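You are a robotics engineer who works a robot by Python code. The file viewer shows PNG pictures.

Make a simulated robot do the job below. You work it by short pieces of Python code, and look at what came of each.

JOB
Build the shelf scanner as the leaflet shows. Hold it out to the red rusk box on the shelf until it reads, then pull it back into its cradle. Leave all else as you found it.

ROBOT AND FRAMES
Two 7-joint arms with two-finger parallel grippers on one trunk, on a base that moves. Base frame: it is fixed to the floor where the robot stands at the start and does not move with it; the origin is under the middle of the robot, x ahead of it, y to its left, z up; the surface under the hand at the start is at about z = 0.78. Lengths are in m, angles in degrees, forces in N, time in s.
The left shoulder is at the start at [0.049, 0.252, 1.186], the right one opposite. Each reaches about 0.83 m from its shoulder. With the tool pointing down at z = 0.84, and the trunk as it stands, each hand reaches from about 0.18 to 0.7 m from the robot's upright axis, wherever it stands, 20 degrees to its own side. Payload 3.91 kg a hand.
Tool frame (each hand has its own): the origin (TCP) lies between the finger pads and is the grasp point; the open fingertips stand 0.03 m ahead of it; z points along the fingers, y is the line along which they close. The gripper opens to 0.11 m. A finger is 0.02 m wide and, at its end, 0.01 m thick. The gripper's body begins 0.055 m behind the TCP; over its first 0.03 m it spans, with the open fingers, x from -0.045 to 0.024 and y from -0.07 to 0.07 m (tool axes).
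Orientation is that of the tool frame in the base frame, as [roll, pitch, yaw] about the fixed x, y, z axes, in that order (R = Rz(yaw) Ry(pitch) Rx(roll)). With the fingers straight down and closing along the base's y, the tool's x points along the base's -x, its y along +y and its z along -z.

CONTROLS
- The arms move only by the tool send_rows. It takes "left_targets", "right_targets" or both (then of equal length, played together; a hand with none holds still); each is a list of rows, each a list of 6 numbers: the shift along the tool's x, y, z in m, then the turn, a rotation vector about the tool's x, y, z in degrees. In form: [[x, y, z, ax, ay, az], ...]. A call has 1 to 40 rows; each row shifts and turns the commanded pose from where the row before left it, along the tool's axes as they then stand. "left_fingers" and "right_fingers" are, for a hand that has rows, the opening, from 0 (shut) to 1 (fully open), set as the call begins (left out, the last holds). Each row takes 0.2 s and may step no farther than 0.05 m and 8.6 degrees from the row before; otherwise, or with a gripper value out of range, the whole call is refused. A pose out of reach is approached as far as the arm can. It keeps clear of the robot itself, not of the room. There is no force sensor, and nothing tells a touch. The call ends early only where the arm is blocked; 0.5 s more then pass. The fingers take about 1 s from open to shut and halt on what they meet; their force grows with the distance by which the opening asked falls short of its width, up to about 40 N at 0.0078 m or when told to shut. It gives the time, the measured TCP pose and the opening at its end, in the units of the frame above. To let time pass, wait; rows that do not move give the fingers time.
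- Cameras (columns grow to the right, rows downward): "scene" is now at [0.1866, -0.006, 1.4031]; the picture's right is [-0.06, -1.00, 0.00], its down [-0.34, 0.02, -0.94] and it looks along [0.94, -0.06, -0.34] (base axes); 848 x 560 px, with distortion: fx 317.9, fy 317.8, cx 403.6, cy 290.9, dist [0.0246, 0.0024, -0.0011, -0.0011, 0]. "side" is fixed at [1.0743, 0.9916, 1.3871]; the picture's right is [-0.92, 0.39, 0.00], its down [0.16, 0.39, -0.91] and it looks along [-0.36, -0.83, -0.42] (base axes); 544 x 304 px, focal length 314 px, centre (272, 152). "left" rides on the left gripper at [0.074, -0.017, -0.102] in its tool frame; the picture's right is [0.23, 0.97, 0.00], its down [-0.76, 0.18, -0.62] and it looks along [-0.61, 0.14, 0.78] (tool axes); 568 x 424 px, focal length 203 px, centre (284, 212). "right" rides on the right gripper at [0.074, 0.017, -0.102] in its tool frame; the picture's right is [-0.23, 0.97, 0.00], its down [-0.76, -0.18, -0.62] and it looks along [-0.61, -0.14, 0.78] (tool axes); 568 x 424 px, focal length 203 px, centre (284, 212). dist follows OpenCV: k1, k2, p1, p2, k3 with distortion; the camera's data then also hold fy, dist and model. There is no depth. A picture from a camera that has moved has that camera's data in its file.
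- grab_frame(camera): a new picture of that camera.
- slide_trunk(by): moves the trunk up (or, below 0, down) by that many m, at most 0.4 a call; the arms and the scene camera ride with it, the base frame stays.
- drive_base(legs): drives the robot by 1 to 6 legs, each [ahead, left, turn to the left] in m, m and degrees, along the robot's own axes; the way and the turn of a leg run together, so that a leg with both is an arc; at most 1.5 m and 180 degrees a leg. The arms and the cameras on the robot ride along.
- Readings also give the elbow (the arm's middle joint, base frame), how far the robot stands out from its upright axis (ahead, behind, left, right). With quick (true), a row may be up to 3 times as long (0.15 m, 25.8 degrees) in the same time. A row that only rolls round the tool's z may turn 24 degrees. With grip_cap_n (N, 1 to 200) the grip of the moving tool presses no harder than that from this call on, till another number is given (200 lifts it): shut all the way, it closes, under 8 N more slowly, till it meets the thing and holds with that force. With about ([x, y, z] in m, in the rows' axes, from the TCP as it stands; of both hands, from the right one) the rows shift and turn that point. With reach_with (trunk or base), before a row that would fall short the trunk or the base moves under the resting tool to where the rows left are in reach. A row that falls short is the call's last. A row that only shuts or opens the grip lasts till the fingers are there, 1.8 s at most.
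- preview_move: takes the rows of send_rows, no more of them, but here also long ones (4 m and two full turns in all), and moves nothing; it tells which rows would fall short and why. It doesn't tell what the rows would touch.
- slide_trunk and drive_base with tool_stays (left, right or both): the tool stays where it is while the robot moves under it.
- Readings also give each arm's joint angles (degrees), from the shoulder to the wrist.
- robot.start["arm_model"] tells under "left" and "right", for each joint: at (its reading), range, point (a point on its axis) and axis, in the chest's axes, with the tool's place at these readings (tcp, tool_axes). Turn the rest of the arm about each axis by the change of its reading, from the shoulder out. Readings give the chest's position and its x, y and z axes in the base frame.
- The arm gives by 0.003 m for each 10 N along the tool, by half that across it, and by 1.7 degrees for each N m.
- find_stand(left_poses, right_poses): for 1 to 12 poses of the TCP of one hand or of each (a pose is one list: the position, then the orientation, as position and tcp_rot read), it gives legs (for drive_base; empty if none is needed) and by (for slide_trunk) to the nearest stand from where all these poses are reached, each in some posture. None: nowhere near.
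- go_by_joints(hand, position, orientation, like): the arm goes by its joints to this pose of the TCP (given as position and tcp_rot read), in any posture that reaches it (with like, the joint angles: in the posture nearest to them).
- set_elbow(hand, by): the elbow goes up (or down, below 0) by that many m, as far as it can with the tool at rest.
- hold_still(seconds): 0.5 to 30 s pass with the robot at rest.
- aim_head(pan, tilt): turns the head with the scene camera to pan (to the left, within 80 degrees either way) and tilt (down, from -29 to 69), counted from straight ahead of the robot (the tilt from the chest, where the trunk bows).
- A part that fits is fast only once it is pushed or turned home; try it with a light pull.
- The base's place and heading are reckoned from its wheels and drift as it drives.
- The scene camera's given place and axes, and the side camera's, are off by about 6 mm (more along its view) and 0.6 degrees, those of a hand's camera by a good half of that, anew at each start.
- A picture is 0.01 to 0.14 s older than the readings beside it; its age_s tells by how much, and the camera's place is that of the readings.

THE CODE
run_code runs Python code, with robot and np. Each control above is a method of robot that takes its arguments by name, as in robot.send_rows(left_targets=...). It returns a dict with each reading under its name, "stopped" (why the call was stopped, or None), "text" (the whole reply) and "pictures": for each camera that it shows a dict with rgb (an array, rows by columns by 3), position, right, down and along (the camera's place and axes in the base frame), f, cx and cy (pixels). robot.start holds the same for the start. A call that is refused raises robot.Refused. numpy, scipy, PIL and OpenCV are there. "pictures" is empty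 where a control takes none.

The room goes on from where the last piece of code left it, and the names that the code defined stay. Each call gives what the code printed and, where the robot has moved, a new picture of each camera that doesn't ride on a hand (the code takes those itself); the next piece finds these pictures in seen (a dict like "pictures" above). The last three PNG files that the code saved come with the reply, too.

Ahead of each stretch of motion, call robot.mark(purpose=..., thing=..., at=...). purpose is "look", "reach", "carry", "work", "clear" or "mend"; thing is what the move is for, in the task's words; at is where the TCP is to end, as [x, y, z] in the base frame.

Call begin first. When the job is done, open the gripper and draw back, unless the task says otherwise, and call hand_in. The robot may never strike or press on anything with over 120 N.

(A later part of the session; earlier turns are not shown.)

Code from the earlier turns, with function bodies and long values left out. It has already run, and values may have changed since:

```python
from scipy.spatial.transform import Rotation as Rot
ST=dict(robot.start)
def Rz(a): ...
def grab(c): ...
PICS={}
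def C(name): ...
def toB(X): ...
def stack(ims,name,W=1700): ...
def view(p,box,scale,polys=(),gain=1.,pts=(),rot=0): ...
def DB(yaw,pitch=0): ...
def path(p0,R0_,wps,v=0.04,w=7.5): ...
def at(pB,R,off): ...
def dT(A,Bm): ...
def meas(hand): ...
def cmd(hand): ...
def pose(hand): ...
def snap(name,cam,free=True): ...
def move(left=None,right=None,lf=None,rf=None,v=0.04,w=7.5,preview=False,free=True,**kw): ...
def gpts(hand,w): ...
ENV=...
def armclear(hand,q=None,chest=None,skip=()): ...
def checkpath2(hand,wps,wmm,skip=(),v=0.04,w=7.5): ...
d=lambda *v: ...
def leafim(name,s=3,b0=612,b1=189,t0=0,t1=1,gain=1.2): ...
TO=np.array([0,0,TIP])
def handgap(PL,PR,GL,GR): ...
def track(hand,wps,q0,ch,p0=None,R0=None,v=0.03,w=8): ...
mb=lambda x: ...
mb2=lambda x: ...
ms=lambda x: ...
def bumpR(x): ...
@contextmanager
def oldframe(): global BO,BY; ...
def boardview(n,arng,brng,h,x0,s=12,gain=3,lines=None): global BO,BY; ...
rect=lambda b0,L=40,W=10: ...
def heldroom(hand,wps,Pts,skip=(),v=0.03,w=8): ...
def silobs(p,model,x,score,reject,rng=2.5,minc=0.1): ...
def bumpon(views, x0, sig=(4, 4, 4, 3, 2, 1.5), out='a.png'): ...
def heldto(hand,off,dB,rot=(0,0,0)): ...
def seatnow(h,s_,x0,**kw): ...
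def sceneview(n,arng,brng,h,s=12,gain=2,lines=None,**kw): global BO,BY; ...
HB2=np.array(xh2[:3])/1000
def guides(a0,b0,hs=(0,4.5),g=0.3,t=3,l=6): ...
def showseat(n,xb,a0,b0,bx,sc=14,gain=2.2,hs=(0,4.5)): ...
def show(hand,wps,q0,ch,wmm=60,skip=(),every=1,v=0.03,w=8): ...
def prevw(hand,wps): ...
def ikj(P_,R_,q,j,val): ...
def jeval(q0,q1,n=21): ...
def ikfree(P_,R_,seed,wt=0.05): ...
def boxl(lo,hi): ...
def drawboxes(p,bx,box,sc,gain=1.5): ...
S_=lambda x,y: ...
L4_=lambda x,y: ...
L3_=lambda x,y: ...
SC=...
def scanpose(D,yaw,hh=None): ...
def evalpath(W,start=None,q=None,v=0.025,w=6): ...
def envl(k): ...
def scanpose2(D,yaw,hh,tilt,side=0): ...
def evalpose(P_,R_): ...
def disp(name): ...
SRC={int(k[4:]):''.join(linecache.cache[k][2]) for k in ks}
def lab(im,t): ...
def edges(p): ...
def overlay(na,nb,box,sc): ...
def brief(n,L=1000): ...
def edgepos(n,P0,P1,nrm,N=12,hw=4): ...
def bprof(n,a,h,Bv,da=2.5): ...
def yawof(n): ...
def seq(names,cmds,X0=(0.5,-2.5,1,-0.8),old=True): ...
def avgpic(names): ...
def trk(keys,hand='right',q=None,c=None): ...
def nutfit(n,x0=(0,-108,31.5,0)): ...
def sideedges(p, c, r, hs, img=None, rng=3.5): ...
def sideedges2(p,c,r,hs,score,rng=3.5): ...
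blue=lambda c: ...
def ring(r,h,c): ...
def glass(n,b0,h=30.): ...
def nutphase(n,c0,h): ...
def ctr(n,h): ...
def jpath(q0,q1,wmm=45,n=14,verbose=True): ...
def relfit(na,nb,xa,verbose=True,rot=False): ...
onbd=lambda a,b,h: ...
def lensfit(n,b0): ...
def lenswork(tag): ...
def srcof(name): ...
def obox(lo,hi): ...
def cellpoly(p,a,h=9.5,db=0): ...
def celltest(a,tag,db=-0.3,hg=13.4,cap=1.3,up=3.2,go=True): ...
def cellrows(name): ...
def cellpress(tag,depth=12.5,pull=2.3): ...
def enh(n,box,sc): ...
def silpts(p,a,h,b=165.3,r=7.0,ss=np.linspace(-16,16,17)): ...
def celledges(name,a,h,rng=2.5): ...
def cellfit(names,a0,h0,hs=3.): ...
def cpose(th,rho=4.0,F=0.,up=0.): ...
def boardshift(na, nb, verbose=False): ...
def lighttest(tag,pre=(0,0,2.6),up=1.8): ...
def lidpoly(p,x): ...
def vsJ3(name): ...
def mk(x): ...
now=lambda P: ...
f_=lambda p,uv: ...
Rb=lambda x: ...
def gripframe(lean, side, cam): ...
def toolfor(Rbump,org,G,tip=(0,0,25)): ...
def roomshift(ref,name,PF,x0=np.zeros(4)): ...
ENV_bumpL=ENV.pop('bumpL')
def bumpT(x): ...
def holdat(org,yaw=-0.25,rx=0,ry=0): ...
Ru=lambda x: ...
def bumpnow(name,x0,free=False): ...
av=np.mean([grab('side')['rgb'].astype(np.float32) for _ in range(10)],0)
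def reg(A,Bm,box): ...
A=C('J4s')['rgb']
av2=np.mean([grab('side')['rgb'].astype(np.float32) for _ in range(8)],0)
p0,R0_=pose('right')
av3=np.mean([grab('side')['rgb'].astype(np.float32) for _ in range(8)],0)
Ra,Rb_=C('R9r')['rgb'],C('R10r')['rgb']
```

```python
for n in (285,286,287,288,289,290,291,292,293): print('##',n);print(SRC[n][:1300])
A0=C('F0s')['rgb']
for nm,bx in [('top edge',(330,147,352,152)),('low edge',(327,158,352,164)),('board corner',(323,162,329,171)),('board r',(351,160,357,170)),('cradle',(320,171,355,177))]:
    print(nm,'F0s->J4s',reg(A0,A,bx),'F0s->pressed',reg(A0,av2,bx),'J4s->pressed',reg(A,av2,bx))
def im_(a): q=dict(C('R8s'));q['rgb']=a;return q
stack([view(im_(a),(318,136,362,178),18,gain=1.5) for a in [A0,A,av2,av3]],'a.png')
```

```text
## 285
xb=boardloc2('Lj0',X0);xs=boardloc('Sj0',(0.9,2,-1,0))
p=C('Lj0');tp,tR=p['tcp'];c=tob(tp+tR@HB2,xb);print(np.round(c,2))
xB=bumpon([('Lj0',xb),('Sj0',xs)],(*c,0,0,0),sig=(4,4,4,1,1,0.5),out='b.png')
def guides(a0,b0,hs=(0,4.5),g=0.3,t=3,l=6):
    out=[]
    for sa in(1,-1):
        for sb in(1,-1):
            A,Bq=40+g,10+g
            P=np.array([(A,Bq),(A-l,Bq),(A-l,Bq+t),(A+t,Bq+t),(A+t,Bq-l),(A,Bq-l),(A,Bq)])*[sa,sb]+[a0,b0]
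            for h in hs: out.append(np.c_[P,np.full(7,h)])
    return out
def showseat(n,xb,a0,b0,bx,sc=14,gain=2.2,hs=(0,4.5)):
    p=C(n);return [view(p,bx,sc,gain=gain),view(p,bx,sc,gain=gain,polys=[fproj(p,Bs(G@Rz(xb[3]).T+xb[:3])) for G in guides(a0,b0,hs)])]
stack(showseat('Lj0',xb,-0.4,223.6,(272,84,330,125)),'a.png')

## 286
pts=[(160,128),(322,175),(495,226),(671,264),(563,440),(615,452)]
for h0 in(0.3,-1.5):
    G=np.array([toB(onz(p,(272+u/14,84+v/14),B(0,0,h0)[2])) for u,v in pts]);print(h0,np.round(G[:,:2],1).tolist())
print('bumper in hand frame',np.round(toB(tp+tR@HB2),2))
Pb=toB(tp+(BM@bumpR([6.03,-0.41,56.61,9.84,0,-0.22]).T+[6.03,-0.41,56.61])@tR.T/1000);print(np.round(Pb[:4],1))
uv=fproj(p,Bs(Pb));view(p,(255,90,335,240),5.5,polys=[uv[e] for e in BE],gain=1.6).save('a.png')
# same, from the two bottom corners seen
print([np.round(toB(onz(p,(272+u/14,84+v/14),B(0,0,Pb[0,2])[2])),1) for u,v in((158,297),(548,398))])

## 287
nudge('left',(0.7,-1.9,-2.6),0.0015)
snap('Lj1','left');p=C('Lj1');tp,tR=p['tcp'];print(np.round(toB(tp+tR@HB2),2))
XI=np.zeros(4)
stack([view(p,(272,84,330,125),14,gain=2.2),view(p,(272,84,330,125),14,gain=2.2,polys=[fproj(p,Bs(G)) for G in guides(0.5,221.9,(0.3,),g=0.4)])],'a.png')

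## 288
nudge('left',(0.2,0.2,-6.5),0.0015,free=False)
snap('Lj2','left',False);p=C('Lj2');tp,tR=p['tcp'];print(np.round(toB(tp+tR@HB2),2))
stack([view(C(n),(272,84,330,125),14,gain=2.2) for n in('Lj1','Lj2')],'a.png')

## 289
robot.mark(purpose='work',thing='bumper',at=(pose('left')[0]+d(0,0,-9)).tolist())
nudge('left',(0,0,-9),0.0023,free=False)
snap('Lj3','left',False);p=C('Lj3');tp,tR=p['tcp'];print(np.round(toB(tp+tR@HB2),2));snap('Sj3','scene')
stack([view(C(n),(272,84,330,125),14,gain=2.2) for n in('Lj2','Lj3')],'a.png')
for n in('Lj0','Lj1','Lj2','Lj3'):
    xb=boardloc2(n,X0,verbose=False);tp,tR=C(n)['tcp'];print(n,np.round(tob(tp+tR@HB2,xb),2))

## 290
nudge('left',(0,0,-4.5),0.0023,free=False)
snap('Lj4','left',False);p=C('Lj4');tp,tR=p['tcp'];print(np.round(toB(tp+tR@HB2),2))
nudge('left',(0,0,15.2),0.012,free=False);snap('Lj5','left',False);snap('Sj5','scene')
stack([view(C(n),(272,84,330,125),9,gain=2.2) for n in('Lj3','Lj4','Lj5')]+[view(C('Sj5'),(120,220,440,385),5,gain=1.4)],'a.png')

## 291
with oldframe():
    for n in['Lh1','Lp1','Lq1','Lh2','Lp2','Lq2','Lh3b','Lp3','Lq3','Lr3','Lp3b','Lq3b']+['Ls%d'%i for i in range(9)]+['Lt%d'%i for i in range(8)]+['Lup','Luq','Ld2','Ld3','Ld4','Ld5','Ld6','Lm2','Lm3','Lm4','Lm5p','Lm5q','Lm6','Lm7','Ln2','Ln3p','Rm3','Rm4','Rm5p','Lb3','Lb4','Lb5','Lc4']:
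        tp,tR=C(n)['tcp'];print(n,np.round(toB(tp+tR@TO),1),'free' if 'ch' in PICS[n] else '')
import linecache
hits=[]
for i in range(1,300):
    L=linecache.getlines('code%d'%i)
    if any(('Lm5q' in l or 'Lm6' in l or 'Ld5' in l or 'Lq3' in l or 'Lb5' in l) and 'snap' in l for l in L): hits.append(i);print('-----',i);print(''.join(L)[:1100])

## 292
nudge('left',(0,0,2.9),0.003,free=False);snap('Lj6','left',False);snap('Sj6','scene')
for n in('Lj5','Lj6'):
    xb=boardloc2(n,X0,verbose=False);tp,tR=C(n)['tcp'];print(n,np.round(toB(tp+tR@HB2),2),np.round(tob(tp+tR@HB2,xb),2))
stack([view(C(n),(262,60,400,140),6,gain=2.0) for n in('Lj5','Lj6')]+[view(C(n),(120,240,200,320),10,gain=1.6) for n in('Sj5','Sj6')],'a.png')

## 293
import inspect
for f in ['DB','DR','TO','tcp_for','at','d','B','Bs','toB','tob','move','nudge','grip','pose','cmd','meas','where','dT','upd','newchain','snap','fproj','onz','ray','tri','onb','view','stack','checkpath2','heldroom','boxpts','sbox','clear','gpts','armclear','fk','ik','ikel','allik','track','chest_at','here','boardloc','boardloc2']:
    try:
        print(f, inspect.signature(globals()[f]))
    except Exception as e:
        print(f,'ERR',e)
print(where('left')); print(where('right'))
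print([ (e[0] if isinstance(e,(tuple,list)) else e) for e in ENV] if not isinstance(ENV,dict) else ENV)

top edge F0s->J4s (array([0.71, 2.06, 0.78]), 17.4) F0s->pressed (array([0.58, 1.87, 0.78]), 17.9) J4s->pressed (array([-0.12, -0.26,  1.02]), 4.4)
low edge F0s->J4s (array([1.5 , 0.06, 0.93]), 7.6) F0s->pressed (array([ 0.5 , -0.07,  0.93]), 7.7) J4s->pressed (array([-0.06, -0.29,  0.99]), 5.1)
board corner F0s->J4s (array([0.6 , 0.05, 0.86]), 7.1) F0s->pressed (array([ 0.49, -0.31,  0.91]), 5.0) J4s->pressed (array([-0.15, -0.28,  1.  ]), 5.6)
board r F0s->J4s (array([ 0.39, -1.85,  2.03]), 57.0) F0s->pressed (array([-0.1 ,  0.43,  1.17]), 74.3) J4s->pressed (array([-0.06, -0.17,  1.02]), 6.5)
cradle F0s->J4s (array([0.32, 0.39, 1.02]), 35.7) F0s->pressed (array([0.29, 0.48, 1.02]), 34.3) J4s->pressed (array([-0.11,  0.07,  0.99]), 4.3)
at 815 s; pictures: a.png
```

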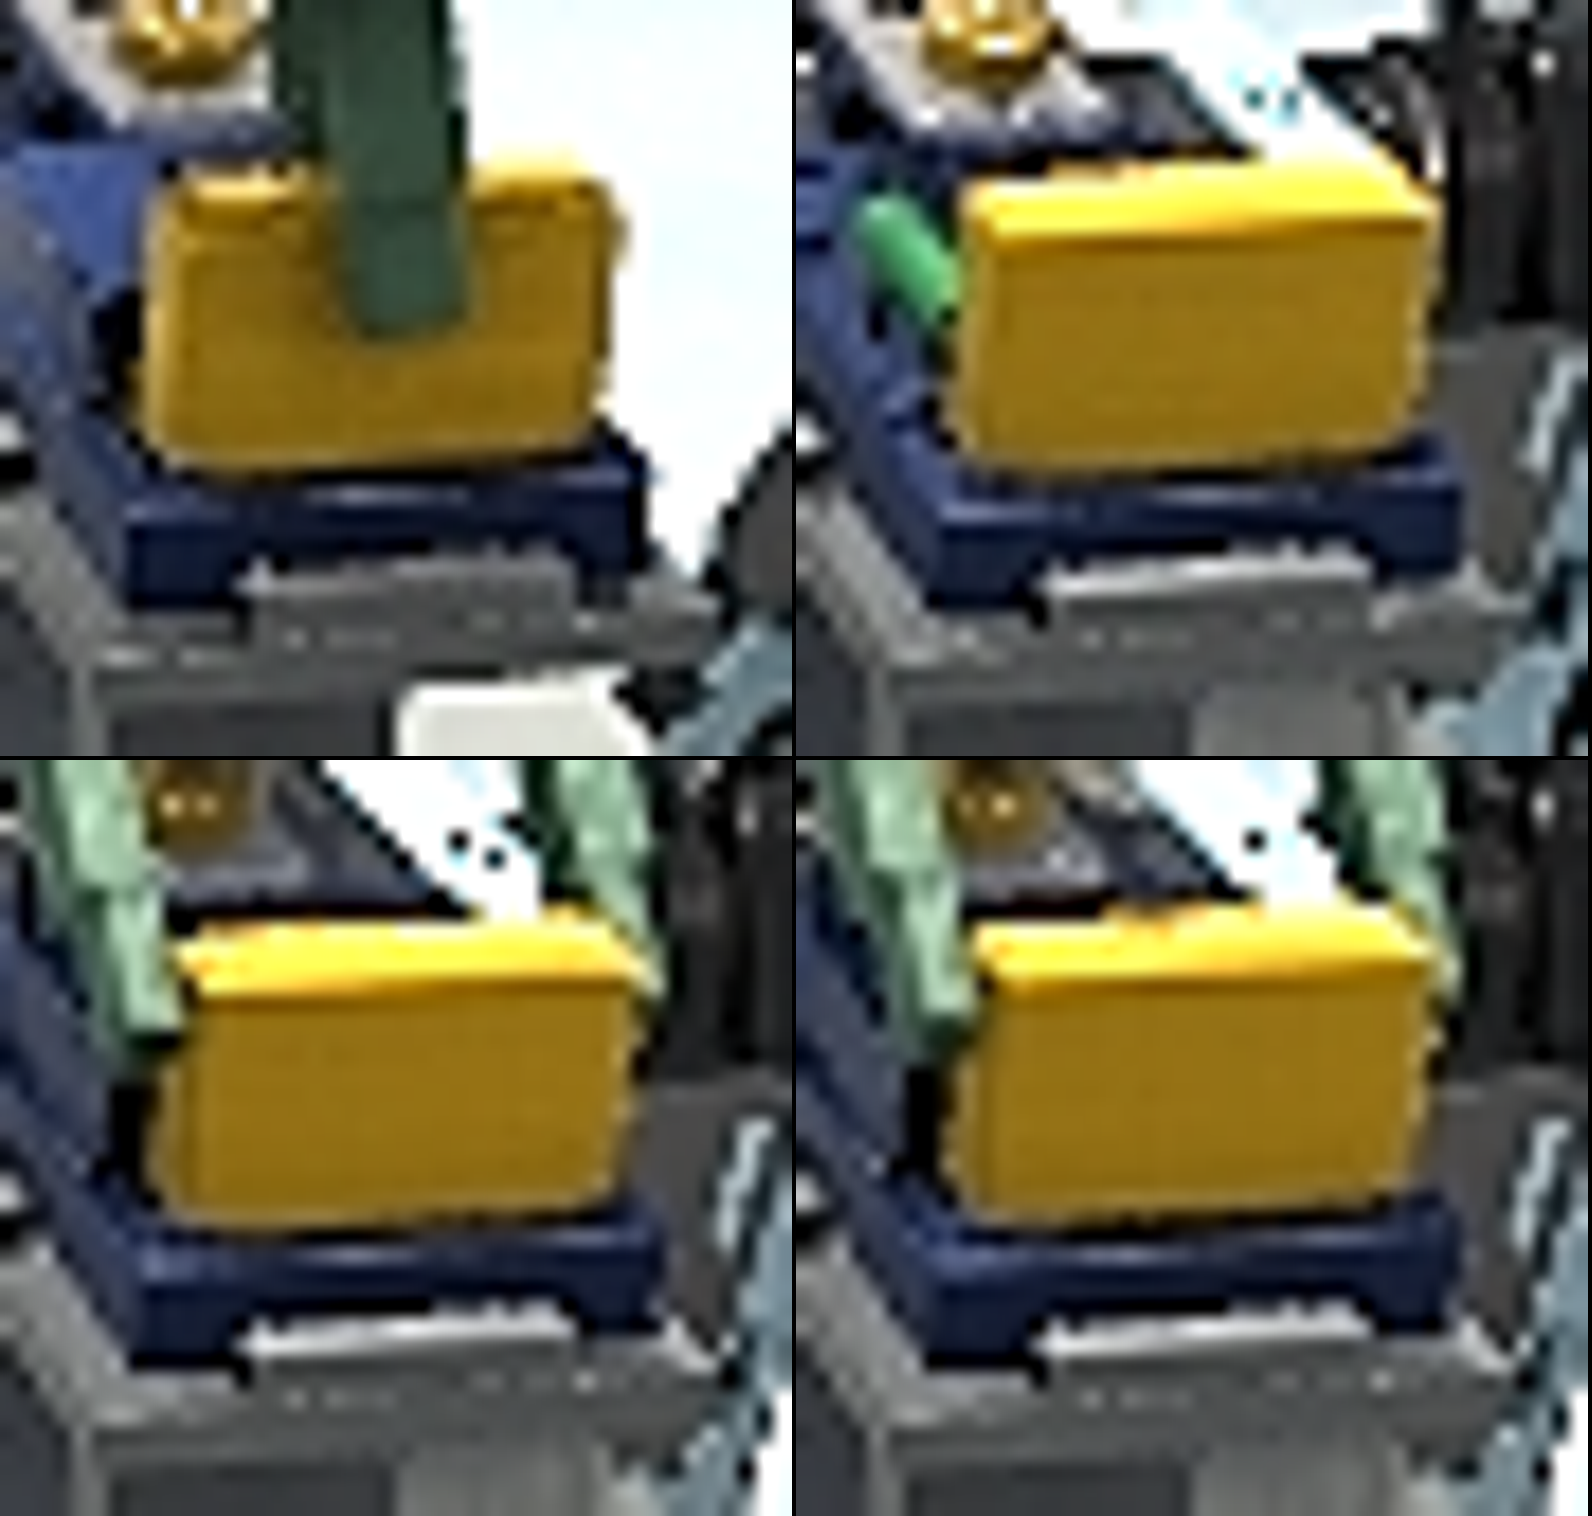

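```python
for nm,bx in [('top edge',(330,147,352,152)),('low edge',(327,158,352,164)),('board corner',(323,162,329,171)),('board r',(351,160,357,170)),('board hl',(332,163,348,167)),('nut',(324,136,334,142))]:
    print(nm,'pressed->now',reg(av2,av3,bx))
snap('R10','scene');snap('R10l','left',False)
S0,S1=C('R7')['rgb'],C('R10')['rgb']
for nm,bx in [('bumperL',(246,212,280,246)),('board end',(248,258,275,282)),('nut L',(320,248,340,266)),('bar',(330,286,380,312)),('bumperR',(482,296,516,356)),('rack',(192,268,262,312)),('leaflet',(190,65,260,130))]:
    print(nm,reg(S0,S1,bx))
print(dT(cmd('left'),meas('left')))
for n in('Lj2','Lj3','Lj4','Lj5','Lj6'):
    tp,tR=C(n)['tcp'];print(n,np.round(toB(tp),1))
for n in('Lj3','Lj5','Lj6'):
    print(n,[reg(C('Lj4')['rgb'],C(n)['rgb'],bx) for bx in [(272,84,330,108),(200,90,250,140)]])
stack([view(C(n),(200,60,400,250),4,gain=2.0) for n in('Lj4','Lj5','Lj6')],'a.png',1720)
```

```text
top edge pressed->now (array([ 0.44, -0.63,  0.99]), 4.6)
low edge pressed->now (array([-0.25, -0.42,  1.  ]), 5.3)
board corner pressed->now (array([-0.09, -0.09,  1.02]), 3.1)
board r pressed->now (array([-0.14, -0.14,  0.98]), 4.1)
board hl pressed->now (array([-0.2 ,  0.01,  1.01]), 3.9)
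nut pressed->now (array([-0.12, -0.02,  0.93]), 8.5)
bumperL (array([-0.26, -0.13,  1.  ]), 4.5)
board end (array([-0.2 ,  0.01,  1.  ]), 2.6)
nut L (array([-0.14,  0.03,  1.  ]), 2.0)
bar (array([0.09, 0.12, 1.  ]), 4.9)
bumperR (array([0.17, 0.16, 1.  ]), 2.3)
rack (array([-0.13,  0.06,  1.  ]), 1.8)
leaflet (array([-0.19, -0.15,  1.  ]), 2.9)
[ 1.1701 -1.2712  0.3567  0.1681 -0.0272  0.0497]
Lj2 [  4.6 222.5  59.1]
Lj3 [  4.6 222.4  59. ]
Lj4 [  4.8 222.9  59. ]
Lj5 [  4.7 222.9  59. ]
Lj6 [  3.5 222.5  59.4]
Lj3 [(array([-0.18, -0.15,  0.96]), 1.8), (array([-0.33, -0.09,  0.96]), 1.5)]
Lj5 [(array([-0.  ,  0.01,  0.95]), 0.8), (array([-0.07, -0.02,  0.95]), 0.9)]
Lj6 [(array([-0.  , -0.01,  1.05]), 1.9), (array([-0.76, -0.93,  1.04]), 1.7)]
at 815 s; pictures: a.png
```

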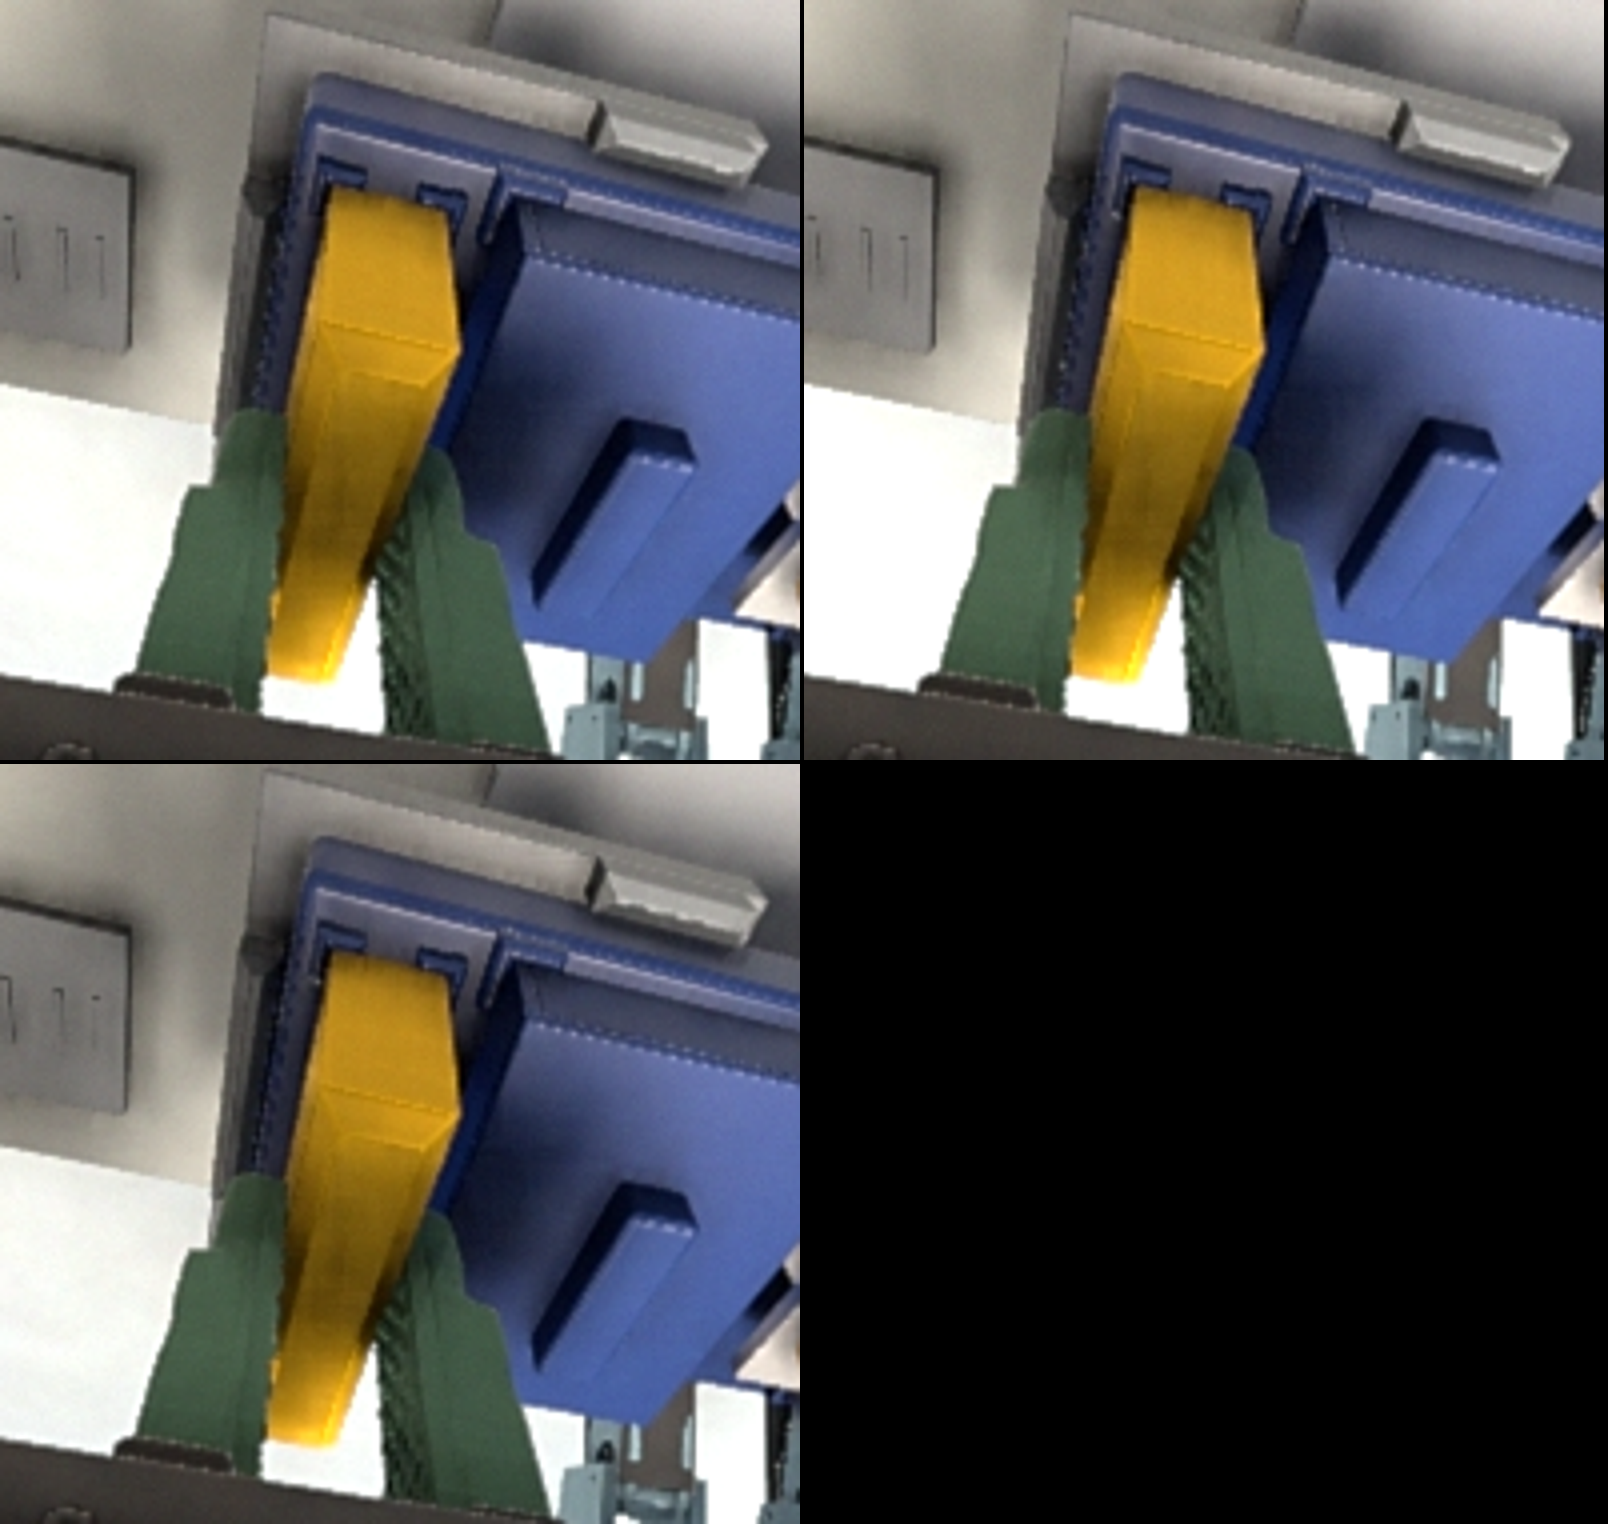

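```python
p0,R0_=pose('right')
r=move(right=[(p0+d(0,0.4,-2.5),R0_,0.0013),(p0+d(0,2.1,-9.6),R0_,0.0024)],free=False)
snap('R11r','right',False)
sv=lambda n=8:np.mean([grab('side')['rgb'].astype(np.float32) for _ in range(n)],0)
av4=sv()
BXS=[('top edge',(330,147,352,152)),('low edge',(327,158,352,164)),('board corner',(323,162,329,171)),('board r',(351,160,357,170))]
print([(nm,reg(av2,av4,bx)[0][:2].tolist()) for nm,bx in BXS])
r=move(right=[(p0+d(0,0.15,-0.9),R0_,0.0022)],free=False)
snap('R12r','right',False);av5=sv()
print([(nm,reg(av4,av5,bx)[0][:2].tolist()) for nm,bx in BXS])
BXR=[('guide1',(240,202,262,214)),('guide2',(335,185,350,195)),('bumper',(220,160,260,192)),('rib',(285,228,340,246)),('rack',(236,118,280,155))]
for a_,b_ in(('R9r','R11r'),('R11r','R12r'),('R11r','R10r')): print(a_,b_,[(nm,reg(C(a_)['rgb'],C(b_)['rgb'],bx)[0][:2].tolist()) for nm,bx in BXR])
```

```text
t=816.3 right tip [  1.2 214.2  22.8] [  0.6  51.2 -89.6] meas-cmd [ 0.2 -1.   6.8  0.5  0.2 -0. ] w=78.7 q [99, 26, -90, 101, -138, 46, 47]
[('top edge', [0.65, 0.06]), ('low edge', [0.21, 0.06]), ('board corner', [0.05, 0.08]), ('board r', [0.02, 0.04])]
t=817.5 right tip [  1.2 212.3  31.5] [  0.6  51.2 -89.6] meas-cmd [-0.5  0.6 -0.   0.  -0.1  0. ] w=78.7 q [99, 26, -90, 102, -137, 47, 47]
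[('top edge', [-0.07, -0.38]), ('low edge', [-0.36, -0.3]), ('board corner', [-0.07, -0.06]), ('board r', [-0.07, -0.09])]
R9r R11r [('guide1', [0.55, -0.26]), ('guide2', [0.25, -0.41]), ('bumper', [-0.0, -0.05]), ('rib', [-0.0, -0.81]), ('rack', [1.19, 0.48])]
R11r R12r [('guide1', [-0.08, -0.14]), ('guide2', [-0.21, 0.23]), ('bumper', [0.01, 0.03]), ('rib', [0.67, 0.05]), ('rack', [-0.74, -0.53])]
R11r R10r [('guide1', [0.22, -0.03]), ('guide2', [-0.27, 0.34]), ('bumper', [-0.0, 0.02]), ('rib', [0.8, 0.22]), ('rack', [-0.76, -0.03])]
at 817 s; pictures: scene, side
```

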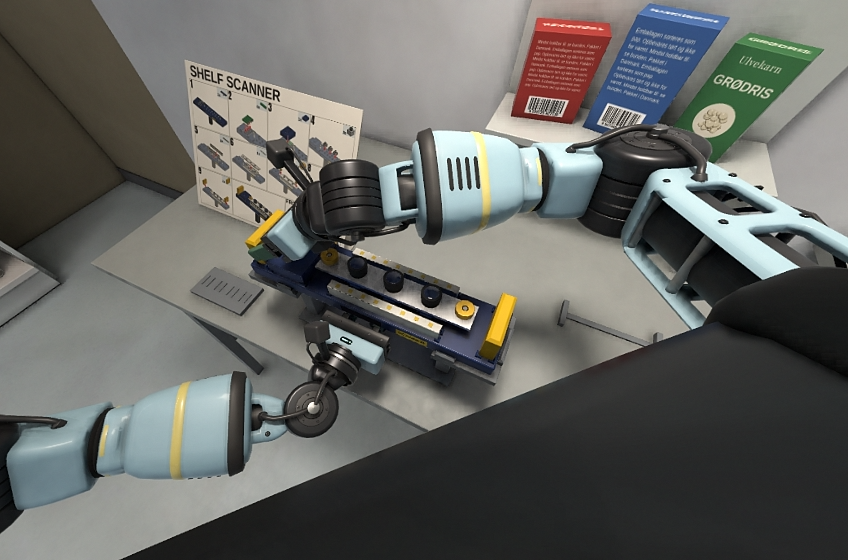

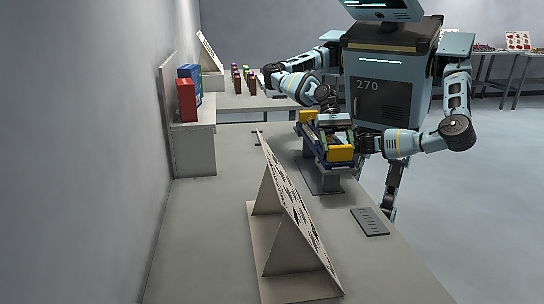

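```python
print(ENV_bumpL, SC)
print(srcof('checkpath2')[1]);print(srcof('track')[1])
print([np.round(toB(C(n)['tcp'][0]),1) for n in('Lj0','Lj1','Lj2')])
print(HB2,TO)
ch=(np.array(ST['chest position']),np.array(ST['chest axes']).T)
p0,R0_=pose('right');tip0=toB(p0+R0_@TO);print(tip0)
BP=np.array([1.6,216.4])
Rv=DB(-0.3,0)
def Rs(s): return Rot.from_rotvec(Rot.from_matrix(Rv@R0_.T).as_rotvec()*s).as_matrix()@R0_
WV=[(at(tip0+[0,-2,12],R0_,TO),R0_,0.008),(at(tip0+[0,-4,42],R0_,TO),R0_,0.016),(at((1.6,213,84),Rs(.5),TO),Rs(.5)),(at((*BP,66),Rv,TO),Rv)]
ENV['bumpL']=(np.array([*BP,25.8]),np.array([40,10,25.]),Rz(-0.25))
o=track('right',[pose('right')]+WV+[(at((*BP,29),Rv,TO),Rv)],np.array(ST['right_joint angles']),ch,v=0.03,w=8)
for x in o: print(np.round(x[0]).astype(int).tolist(),'e%.1f'%x[1],armclear('right',x[0],ch)[:2])
checkpath2('right',WV,93,v=0.03,w=8)
print(handgap([pose('left')],path(*pose('right'),WV+[(at((*BP,29),Rv,TO),Rv)],0.03,8),gpts('left',34)[0],gpts('right',93)[0]))
```

```text
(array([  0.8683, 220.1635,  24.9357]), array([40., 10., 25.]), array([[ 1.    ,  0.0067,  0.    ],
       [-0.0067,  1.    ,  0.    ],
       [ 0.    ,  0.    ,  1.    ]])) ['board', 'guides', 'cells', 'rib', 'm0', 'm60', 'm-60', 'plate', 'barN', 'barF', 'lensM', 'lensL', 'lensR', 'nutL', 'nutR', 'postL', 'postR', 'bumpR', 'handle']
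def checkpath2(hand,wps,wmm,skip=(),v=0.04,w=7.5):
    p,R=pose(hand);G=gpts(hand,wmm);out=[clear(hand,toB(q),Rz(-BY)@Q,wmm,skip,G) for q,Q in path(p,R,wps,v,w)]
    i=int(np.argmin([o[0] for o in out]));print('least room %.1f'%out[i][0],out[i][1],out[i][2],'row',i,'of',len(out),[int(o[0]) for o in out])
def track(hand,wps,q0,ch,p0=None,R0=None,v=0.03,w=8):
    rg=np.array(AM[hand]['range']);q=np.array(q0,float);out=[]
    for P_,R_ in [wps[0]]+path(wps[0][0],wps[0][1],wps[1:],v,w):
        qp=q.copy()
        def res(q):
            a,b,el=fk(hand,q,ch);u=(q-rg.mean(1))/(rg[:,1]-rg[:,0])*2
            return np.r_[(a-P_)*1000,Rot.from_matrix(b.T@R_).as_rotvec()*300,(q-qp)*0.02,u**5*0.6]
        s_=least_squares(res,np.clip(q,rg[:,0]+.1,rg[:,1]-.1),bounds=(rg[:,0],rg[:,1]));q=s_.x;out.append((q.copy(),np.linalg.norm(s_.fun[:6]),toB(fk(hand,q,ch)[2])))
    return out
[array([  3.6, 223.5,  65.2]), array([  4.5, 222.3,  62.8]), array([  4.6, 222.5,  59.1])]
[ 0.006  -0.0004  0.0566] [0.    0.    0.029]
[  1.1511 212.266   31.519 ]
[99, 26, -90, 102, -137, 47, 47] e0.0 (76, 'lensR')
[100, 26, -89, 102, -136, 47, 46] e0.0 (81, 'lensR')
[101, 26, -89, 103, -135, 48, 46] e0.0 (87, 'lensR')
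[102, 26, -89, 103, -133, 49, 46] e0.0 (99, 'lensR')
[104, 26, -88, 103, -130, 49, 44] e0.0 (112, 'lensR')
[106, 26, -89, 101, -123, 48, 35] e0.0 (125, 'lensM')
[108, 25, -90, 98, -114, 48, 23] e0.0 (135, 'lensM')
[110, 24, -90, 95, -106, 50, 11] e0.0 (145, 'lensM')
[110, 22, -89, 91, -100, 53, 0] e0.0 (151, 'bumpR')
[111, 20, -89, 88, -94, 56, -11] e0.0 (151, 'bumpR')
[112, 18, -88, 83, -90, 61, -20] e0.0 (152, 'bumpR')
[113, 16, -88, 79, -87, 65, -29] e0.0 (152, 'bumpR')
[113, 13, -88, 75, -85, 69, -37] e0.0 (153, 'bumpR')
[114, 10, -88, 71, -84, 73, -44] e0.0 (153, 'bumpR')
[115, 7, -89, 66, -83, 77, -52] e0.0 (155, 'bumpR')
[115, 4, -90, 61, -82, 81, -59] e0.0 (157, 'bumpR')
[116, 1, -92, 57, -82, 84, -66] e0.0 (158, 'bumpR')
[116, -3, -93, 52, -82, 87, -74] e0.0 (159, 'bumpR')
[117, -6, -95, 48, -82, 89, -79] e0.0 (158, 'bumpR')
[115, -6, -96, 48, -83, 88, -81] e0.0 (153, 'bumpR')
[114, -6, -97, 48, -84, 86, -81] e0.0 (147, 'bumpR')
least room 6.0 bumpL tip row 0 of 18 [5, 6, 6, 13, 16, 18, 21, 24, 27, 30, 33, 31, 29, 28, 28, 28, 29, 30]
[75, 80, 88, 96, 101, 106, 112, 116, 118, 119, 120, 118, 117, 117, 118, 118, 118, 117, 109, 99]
at 817 s; pictures: none, as the robot has not moved
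```

```python
p0,R0_=pose('right');tip0=toB(p0+R0_@TO)
P=lambda a,b,h:at((a,b,h),R0_,TO)
r=move(right=[(P(1.1,212.6,30.0),R0_,0.0015),(P(1.1,216.2,19.8),R0_,0.0022)],free=False)
snap('R13r','right',False);av6=sv()
print([(nm,reg(av4,av6,bx)[0][:2].tolist()) for nm,bx in BXS])
print([(nm,reg(C('R11r')['rgb'],C('R13r')['rgb'],bx)[0][:2].tolist()) for nm,bx in BXR])
r=move(right=[(P(1.1,213.3,28.3),R0_,0.0022)],free=False)
snap('R14r','right',False);av7=sv()
print([(nm,reg(av6,av7,bx)[0][:2].tolist()) for nm,bx in BXS])
print([(nm,reg(C('R13r')['rgb'],C('R14r')['rgb'],bx)[0][:2].tolist()) for nm,bx in BXR])
stack([view(C(n),b_,22,gain=2.2) for n in('R11r','R14r') for b_ in((236,198,272,228),(323,180,359,210))],'a.png')
```

```text
t=819.1 right tip [  1.1 216.2  19.8] [  0.6  51.2 -89.6] meas-cmd [ 0.4 -3.5 10.2  0.7  0.2  0.1] w=78.7 q [98, 26, -89, 101, -137, 46, 46]
[('top edge', [0.28, 0.07]), ('low edge', [0.21, 0.04]), ('board corner', [-0.01, 0.03]), ('board r', [0.06, 0.01])]
[('guide1', [0.01, 0.29]), ('guide2', [0.02, 0.05]), ('bumper', [-0.01, -0.01]), ('rib', [-0.08, 0.7]), ('rack', [0.27, 0.37])]
t=820.4 right tip [  1.1 213.3  28.3] [  0.6  51.2 -89.6] meas-cmd [-0.2 -0.3  2.   0.3  0.1 -0.2] w=78.7 q [99, 26, -89, 102, -137, 47, 47]
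[('top edge', [-0.1, -0.13]), ('low edge', [-0.11, -0.07]), ('board corner', [0.0, -0.0]), ('board r', [-0.03, -0.01])]
[('guide1', [-0.07, -0.38]), ('guide2', [0.08, -0.5]), ('bumper', [0.01, 0.02]), ('rib', [0.25, -0.89]), ('rack', [-0.77, -0.64])]
at 820 s; pictures: scene, side, a.png
```

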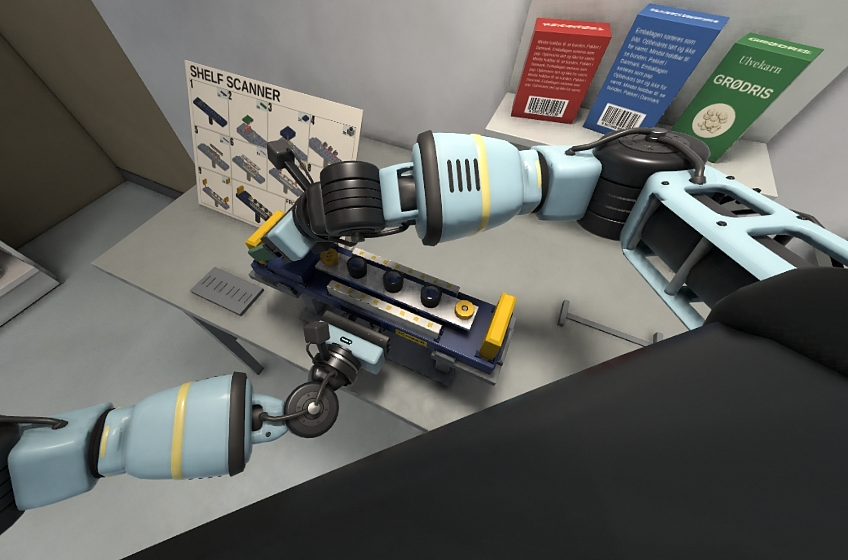

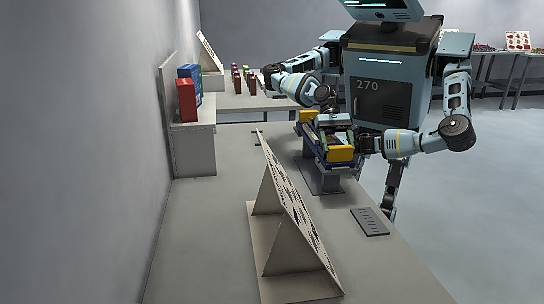

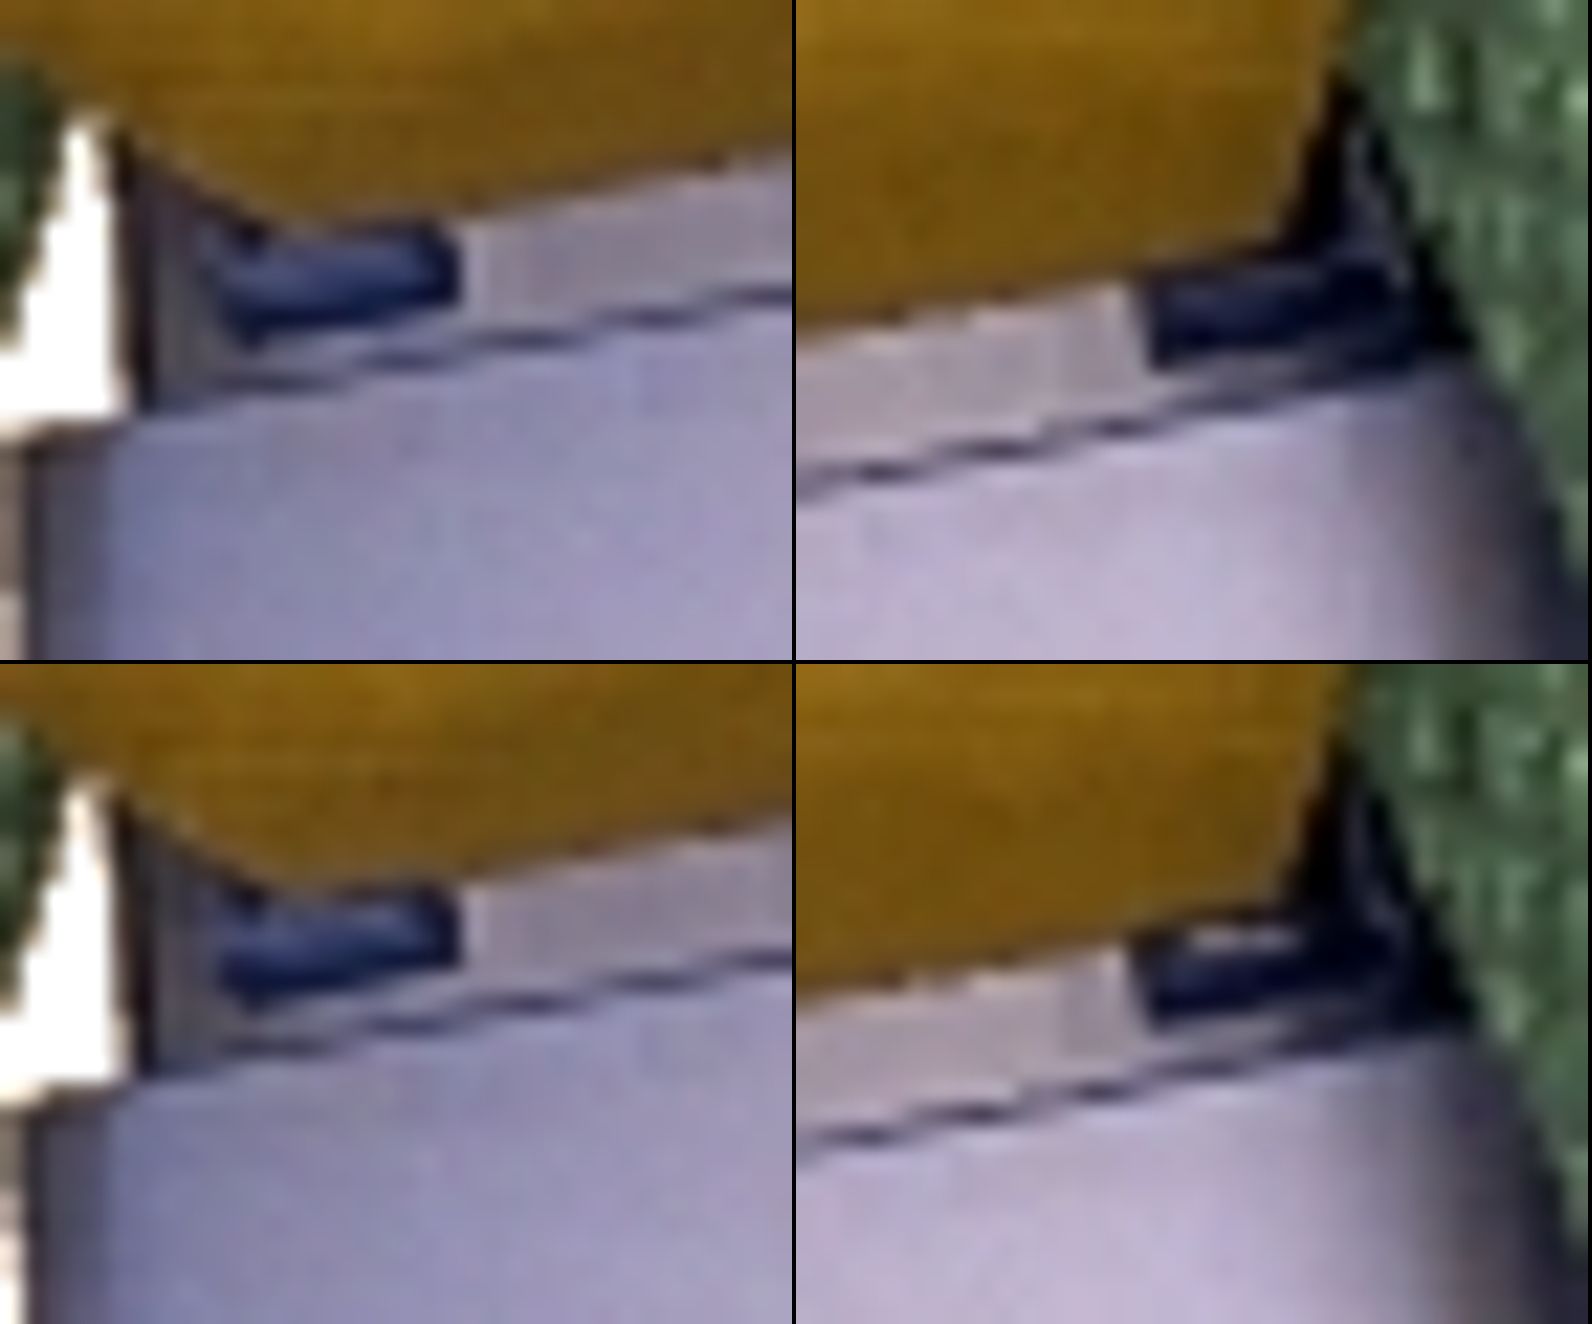

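```python
r=move(right=[(P(1.1,212.7,31.15),R0_,0.0008)],free=False)
snap('R15r','right',False);av8=sv()
for ref,nm0 in((av7,'light press'),(av5,'free at 31.5'),(av3,'free at 32.4')):
    print(nm0,[(nm,reg(ref,av8,bx)[0][1].tolist()) for nm,bx in BXS])
print('light press -> free at 31.5',[(nm,reg(av7,av5,bx)[0][1].tolist()) for nm,bx in BXS])
print([(nm,reg(C('R14r')['rgb'],C('R15r')['rgb'],bx)[0][:2].tolist()) for nm,bx in BXR])
print([(nm,reg(C('R14r')['rgb'],C('R12r')['rgb'],bx)[0][:2].tolist()) for nm,bx in BXR])
```

```text
t=821.4 right tip [  1.1 212.7  31.2] [  0.6  51.2 -89.6] meas-cmd [ 0.3  0.4  0.1  0.1 -0.2  0.1] w=78.7 q [99, 26, -89, 102, -137, 47, 46]
light press [('top edge', -0.37), ('low edge', -0.31), ('board corner', -0.04), ('board r', -0.09)]
free at 31.5 [('top edge', -0.03), ('low edge', -0.01), ('board corner', 0.05), ('board r', -0.0)]
free at 32.4 [('top edge', 0.24), ('low edge', 0.19), ('board corner', 0.15), ('board r', 0.07)]
light press -> free at 31.5 [('top edge', -0.32), ('low edge', -0.3), ('board corner', -0.09), ('board r', -0.09)]
[('guide1', [-0.29, -0.08]), ('guide2', [-0.27, 0.44]), ('bumper', [0.0, 0.01]), ('rib', [0.19, 0.31]), ('rack', [-0.43, -0.2])]
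[('guide1', [-0.03, -0.1]), ('guide2', [-0.19, 0.3]), ('bumper', [0.01, 0.01]), ('rib', [0.51, 0.19]), ('rack', [-0.33, -0.26])]
at 821 s; pictures: scene, side
```

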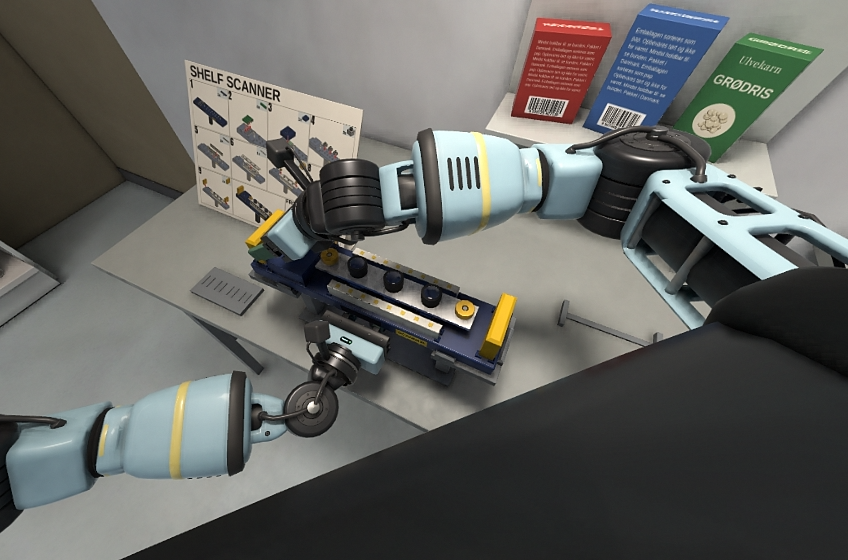

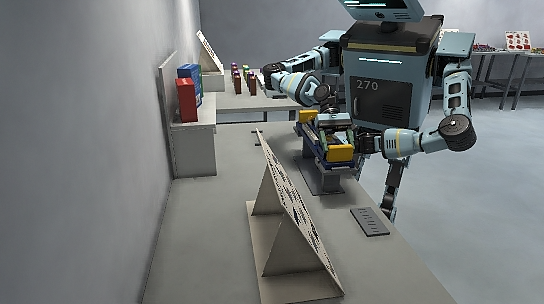

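```python
stack([view(C(n),(0,0,568,424),1.0,gain=1.3) for n in ['R1r','R2r','R3r','R4r','Li0','Ri0','Li1','Ri1','Li2','Ri2','Ri3','Lj0']],'a.png',1720)
print(srcof('leafim'))
leafim('S1',4,gain=1.3).save('b.png')
```

```text
(212, "def leafim(name,s=3,b0=612,b1=189,t0=0,t1=1,gain=1.2):\n    p=C(name);L=np.hypot(258-115,115-HT);W=int((b0-b1)*s);H=int(L*(t1-t0)*s)\n    bb,tt=np.meshgrid(np.linspace(b0,b1,W),np.linspace(t1,t0,H))\n    X=np.c_[115+143*tt.ravel(),bb.ravel(),HT+(115-HT)*tt.ravel()]\n    uv=fproj(p,Bs(X)).reshape(H,W,2).astype(np.float32)-.5\n    return Image.fromarray(cv2.remap(np.clip(p['rgb']*float(gain),0,255).astype(np.uint8),uv[...,0],uv[...,1],cv2.INTER_CUBIC))")
at 821 s; pictures: a.png, b.png
```

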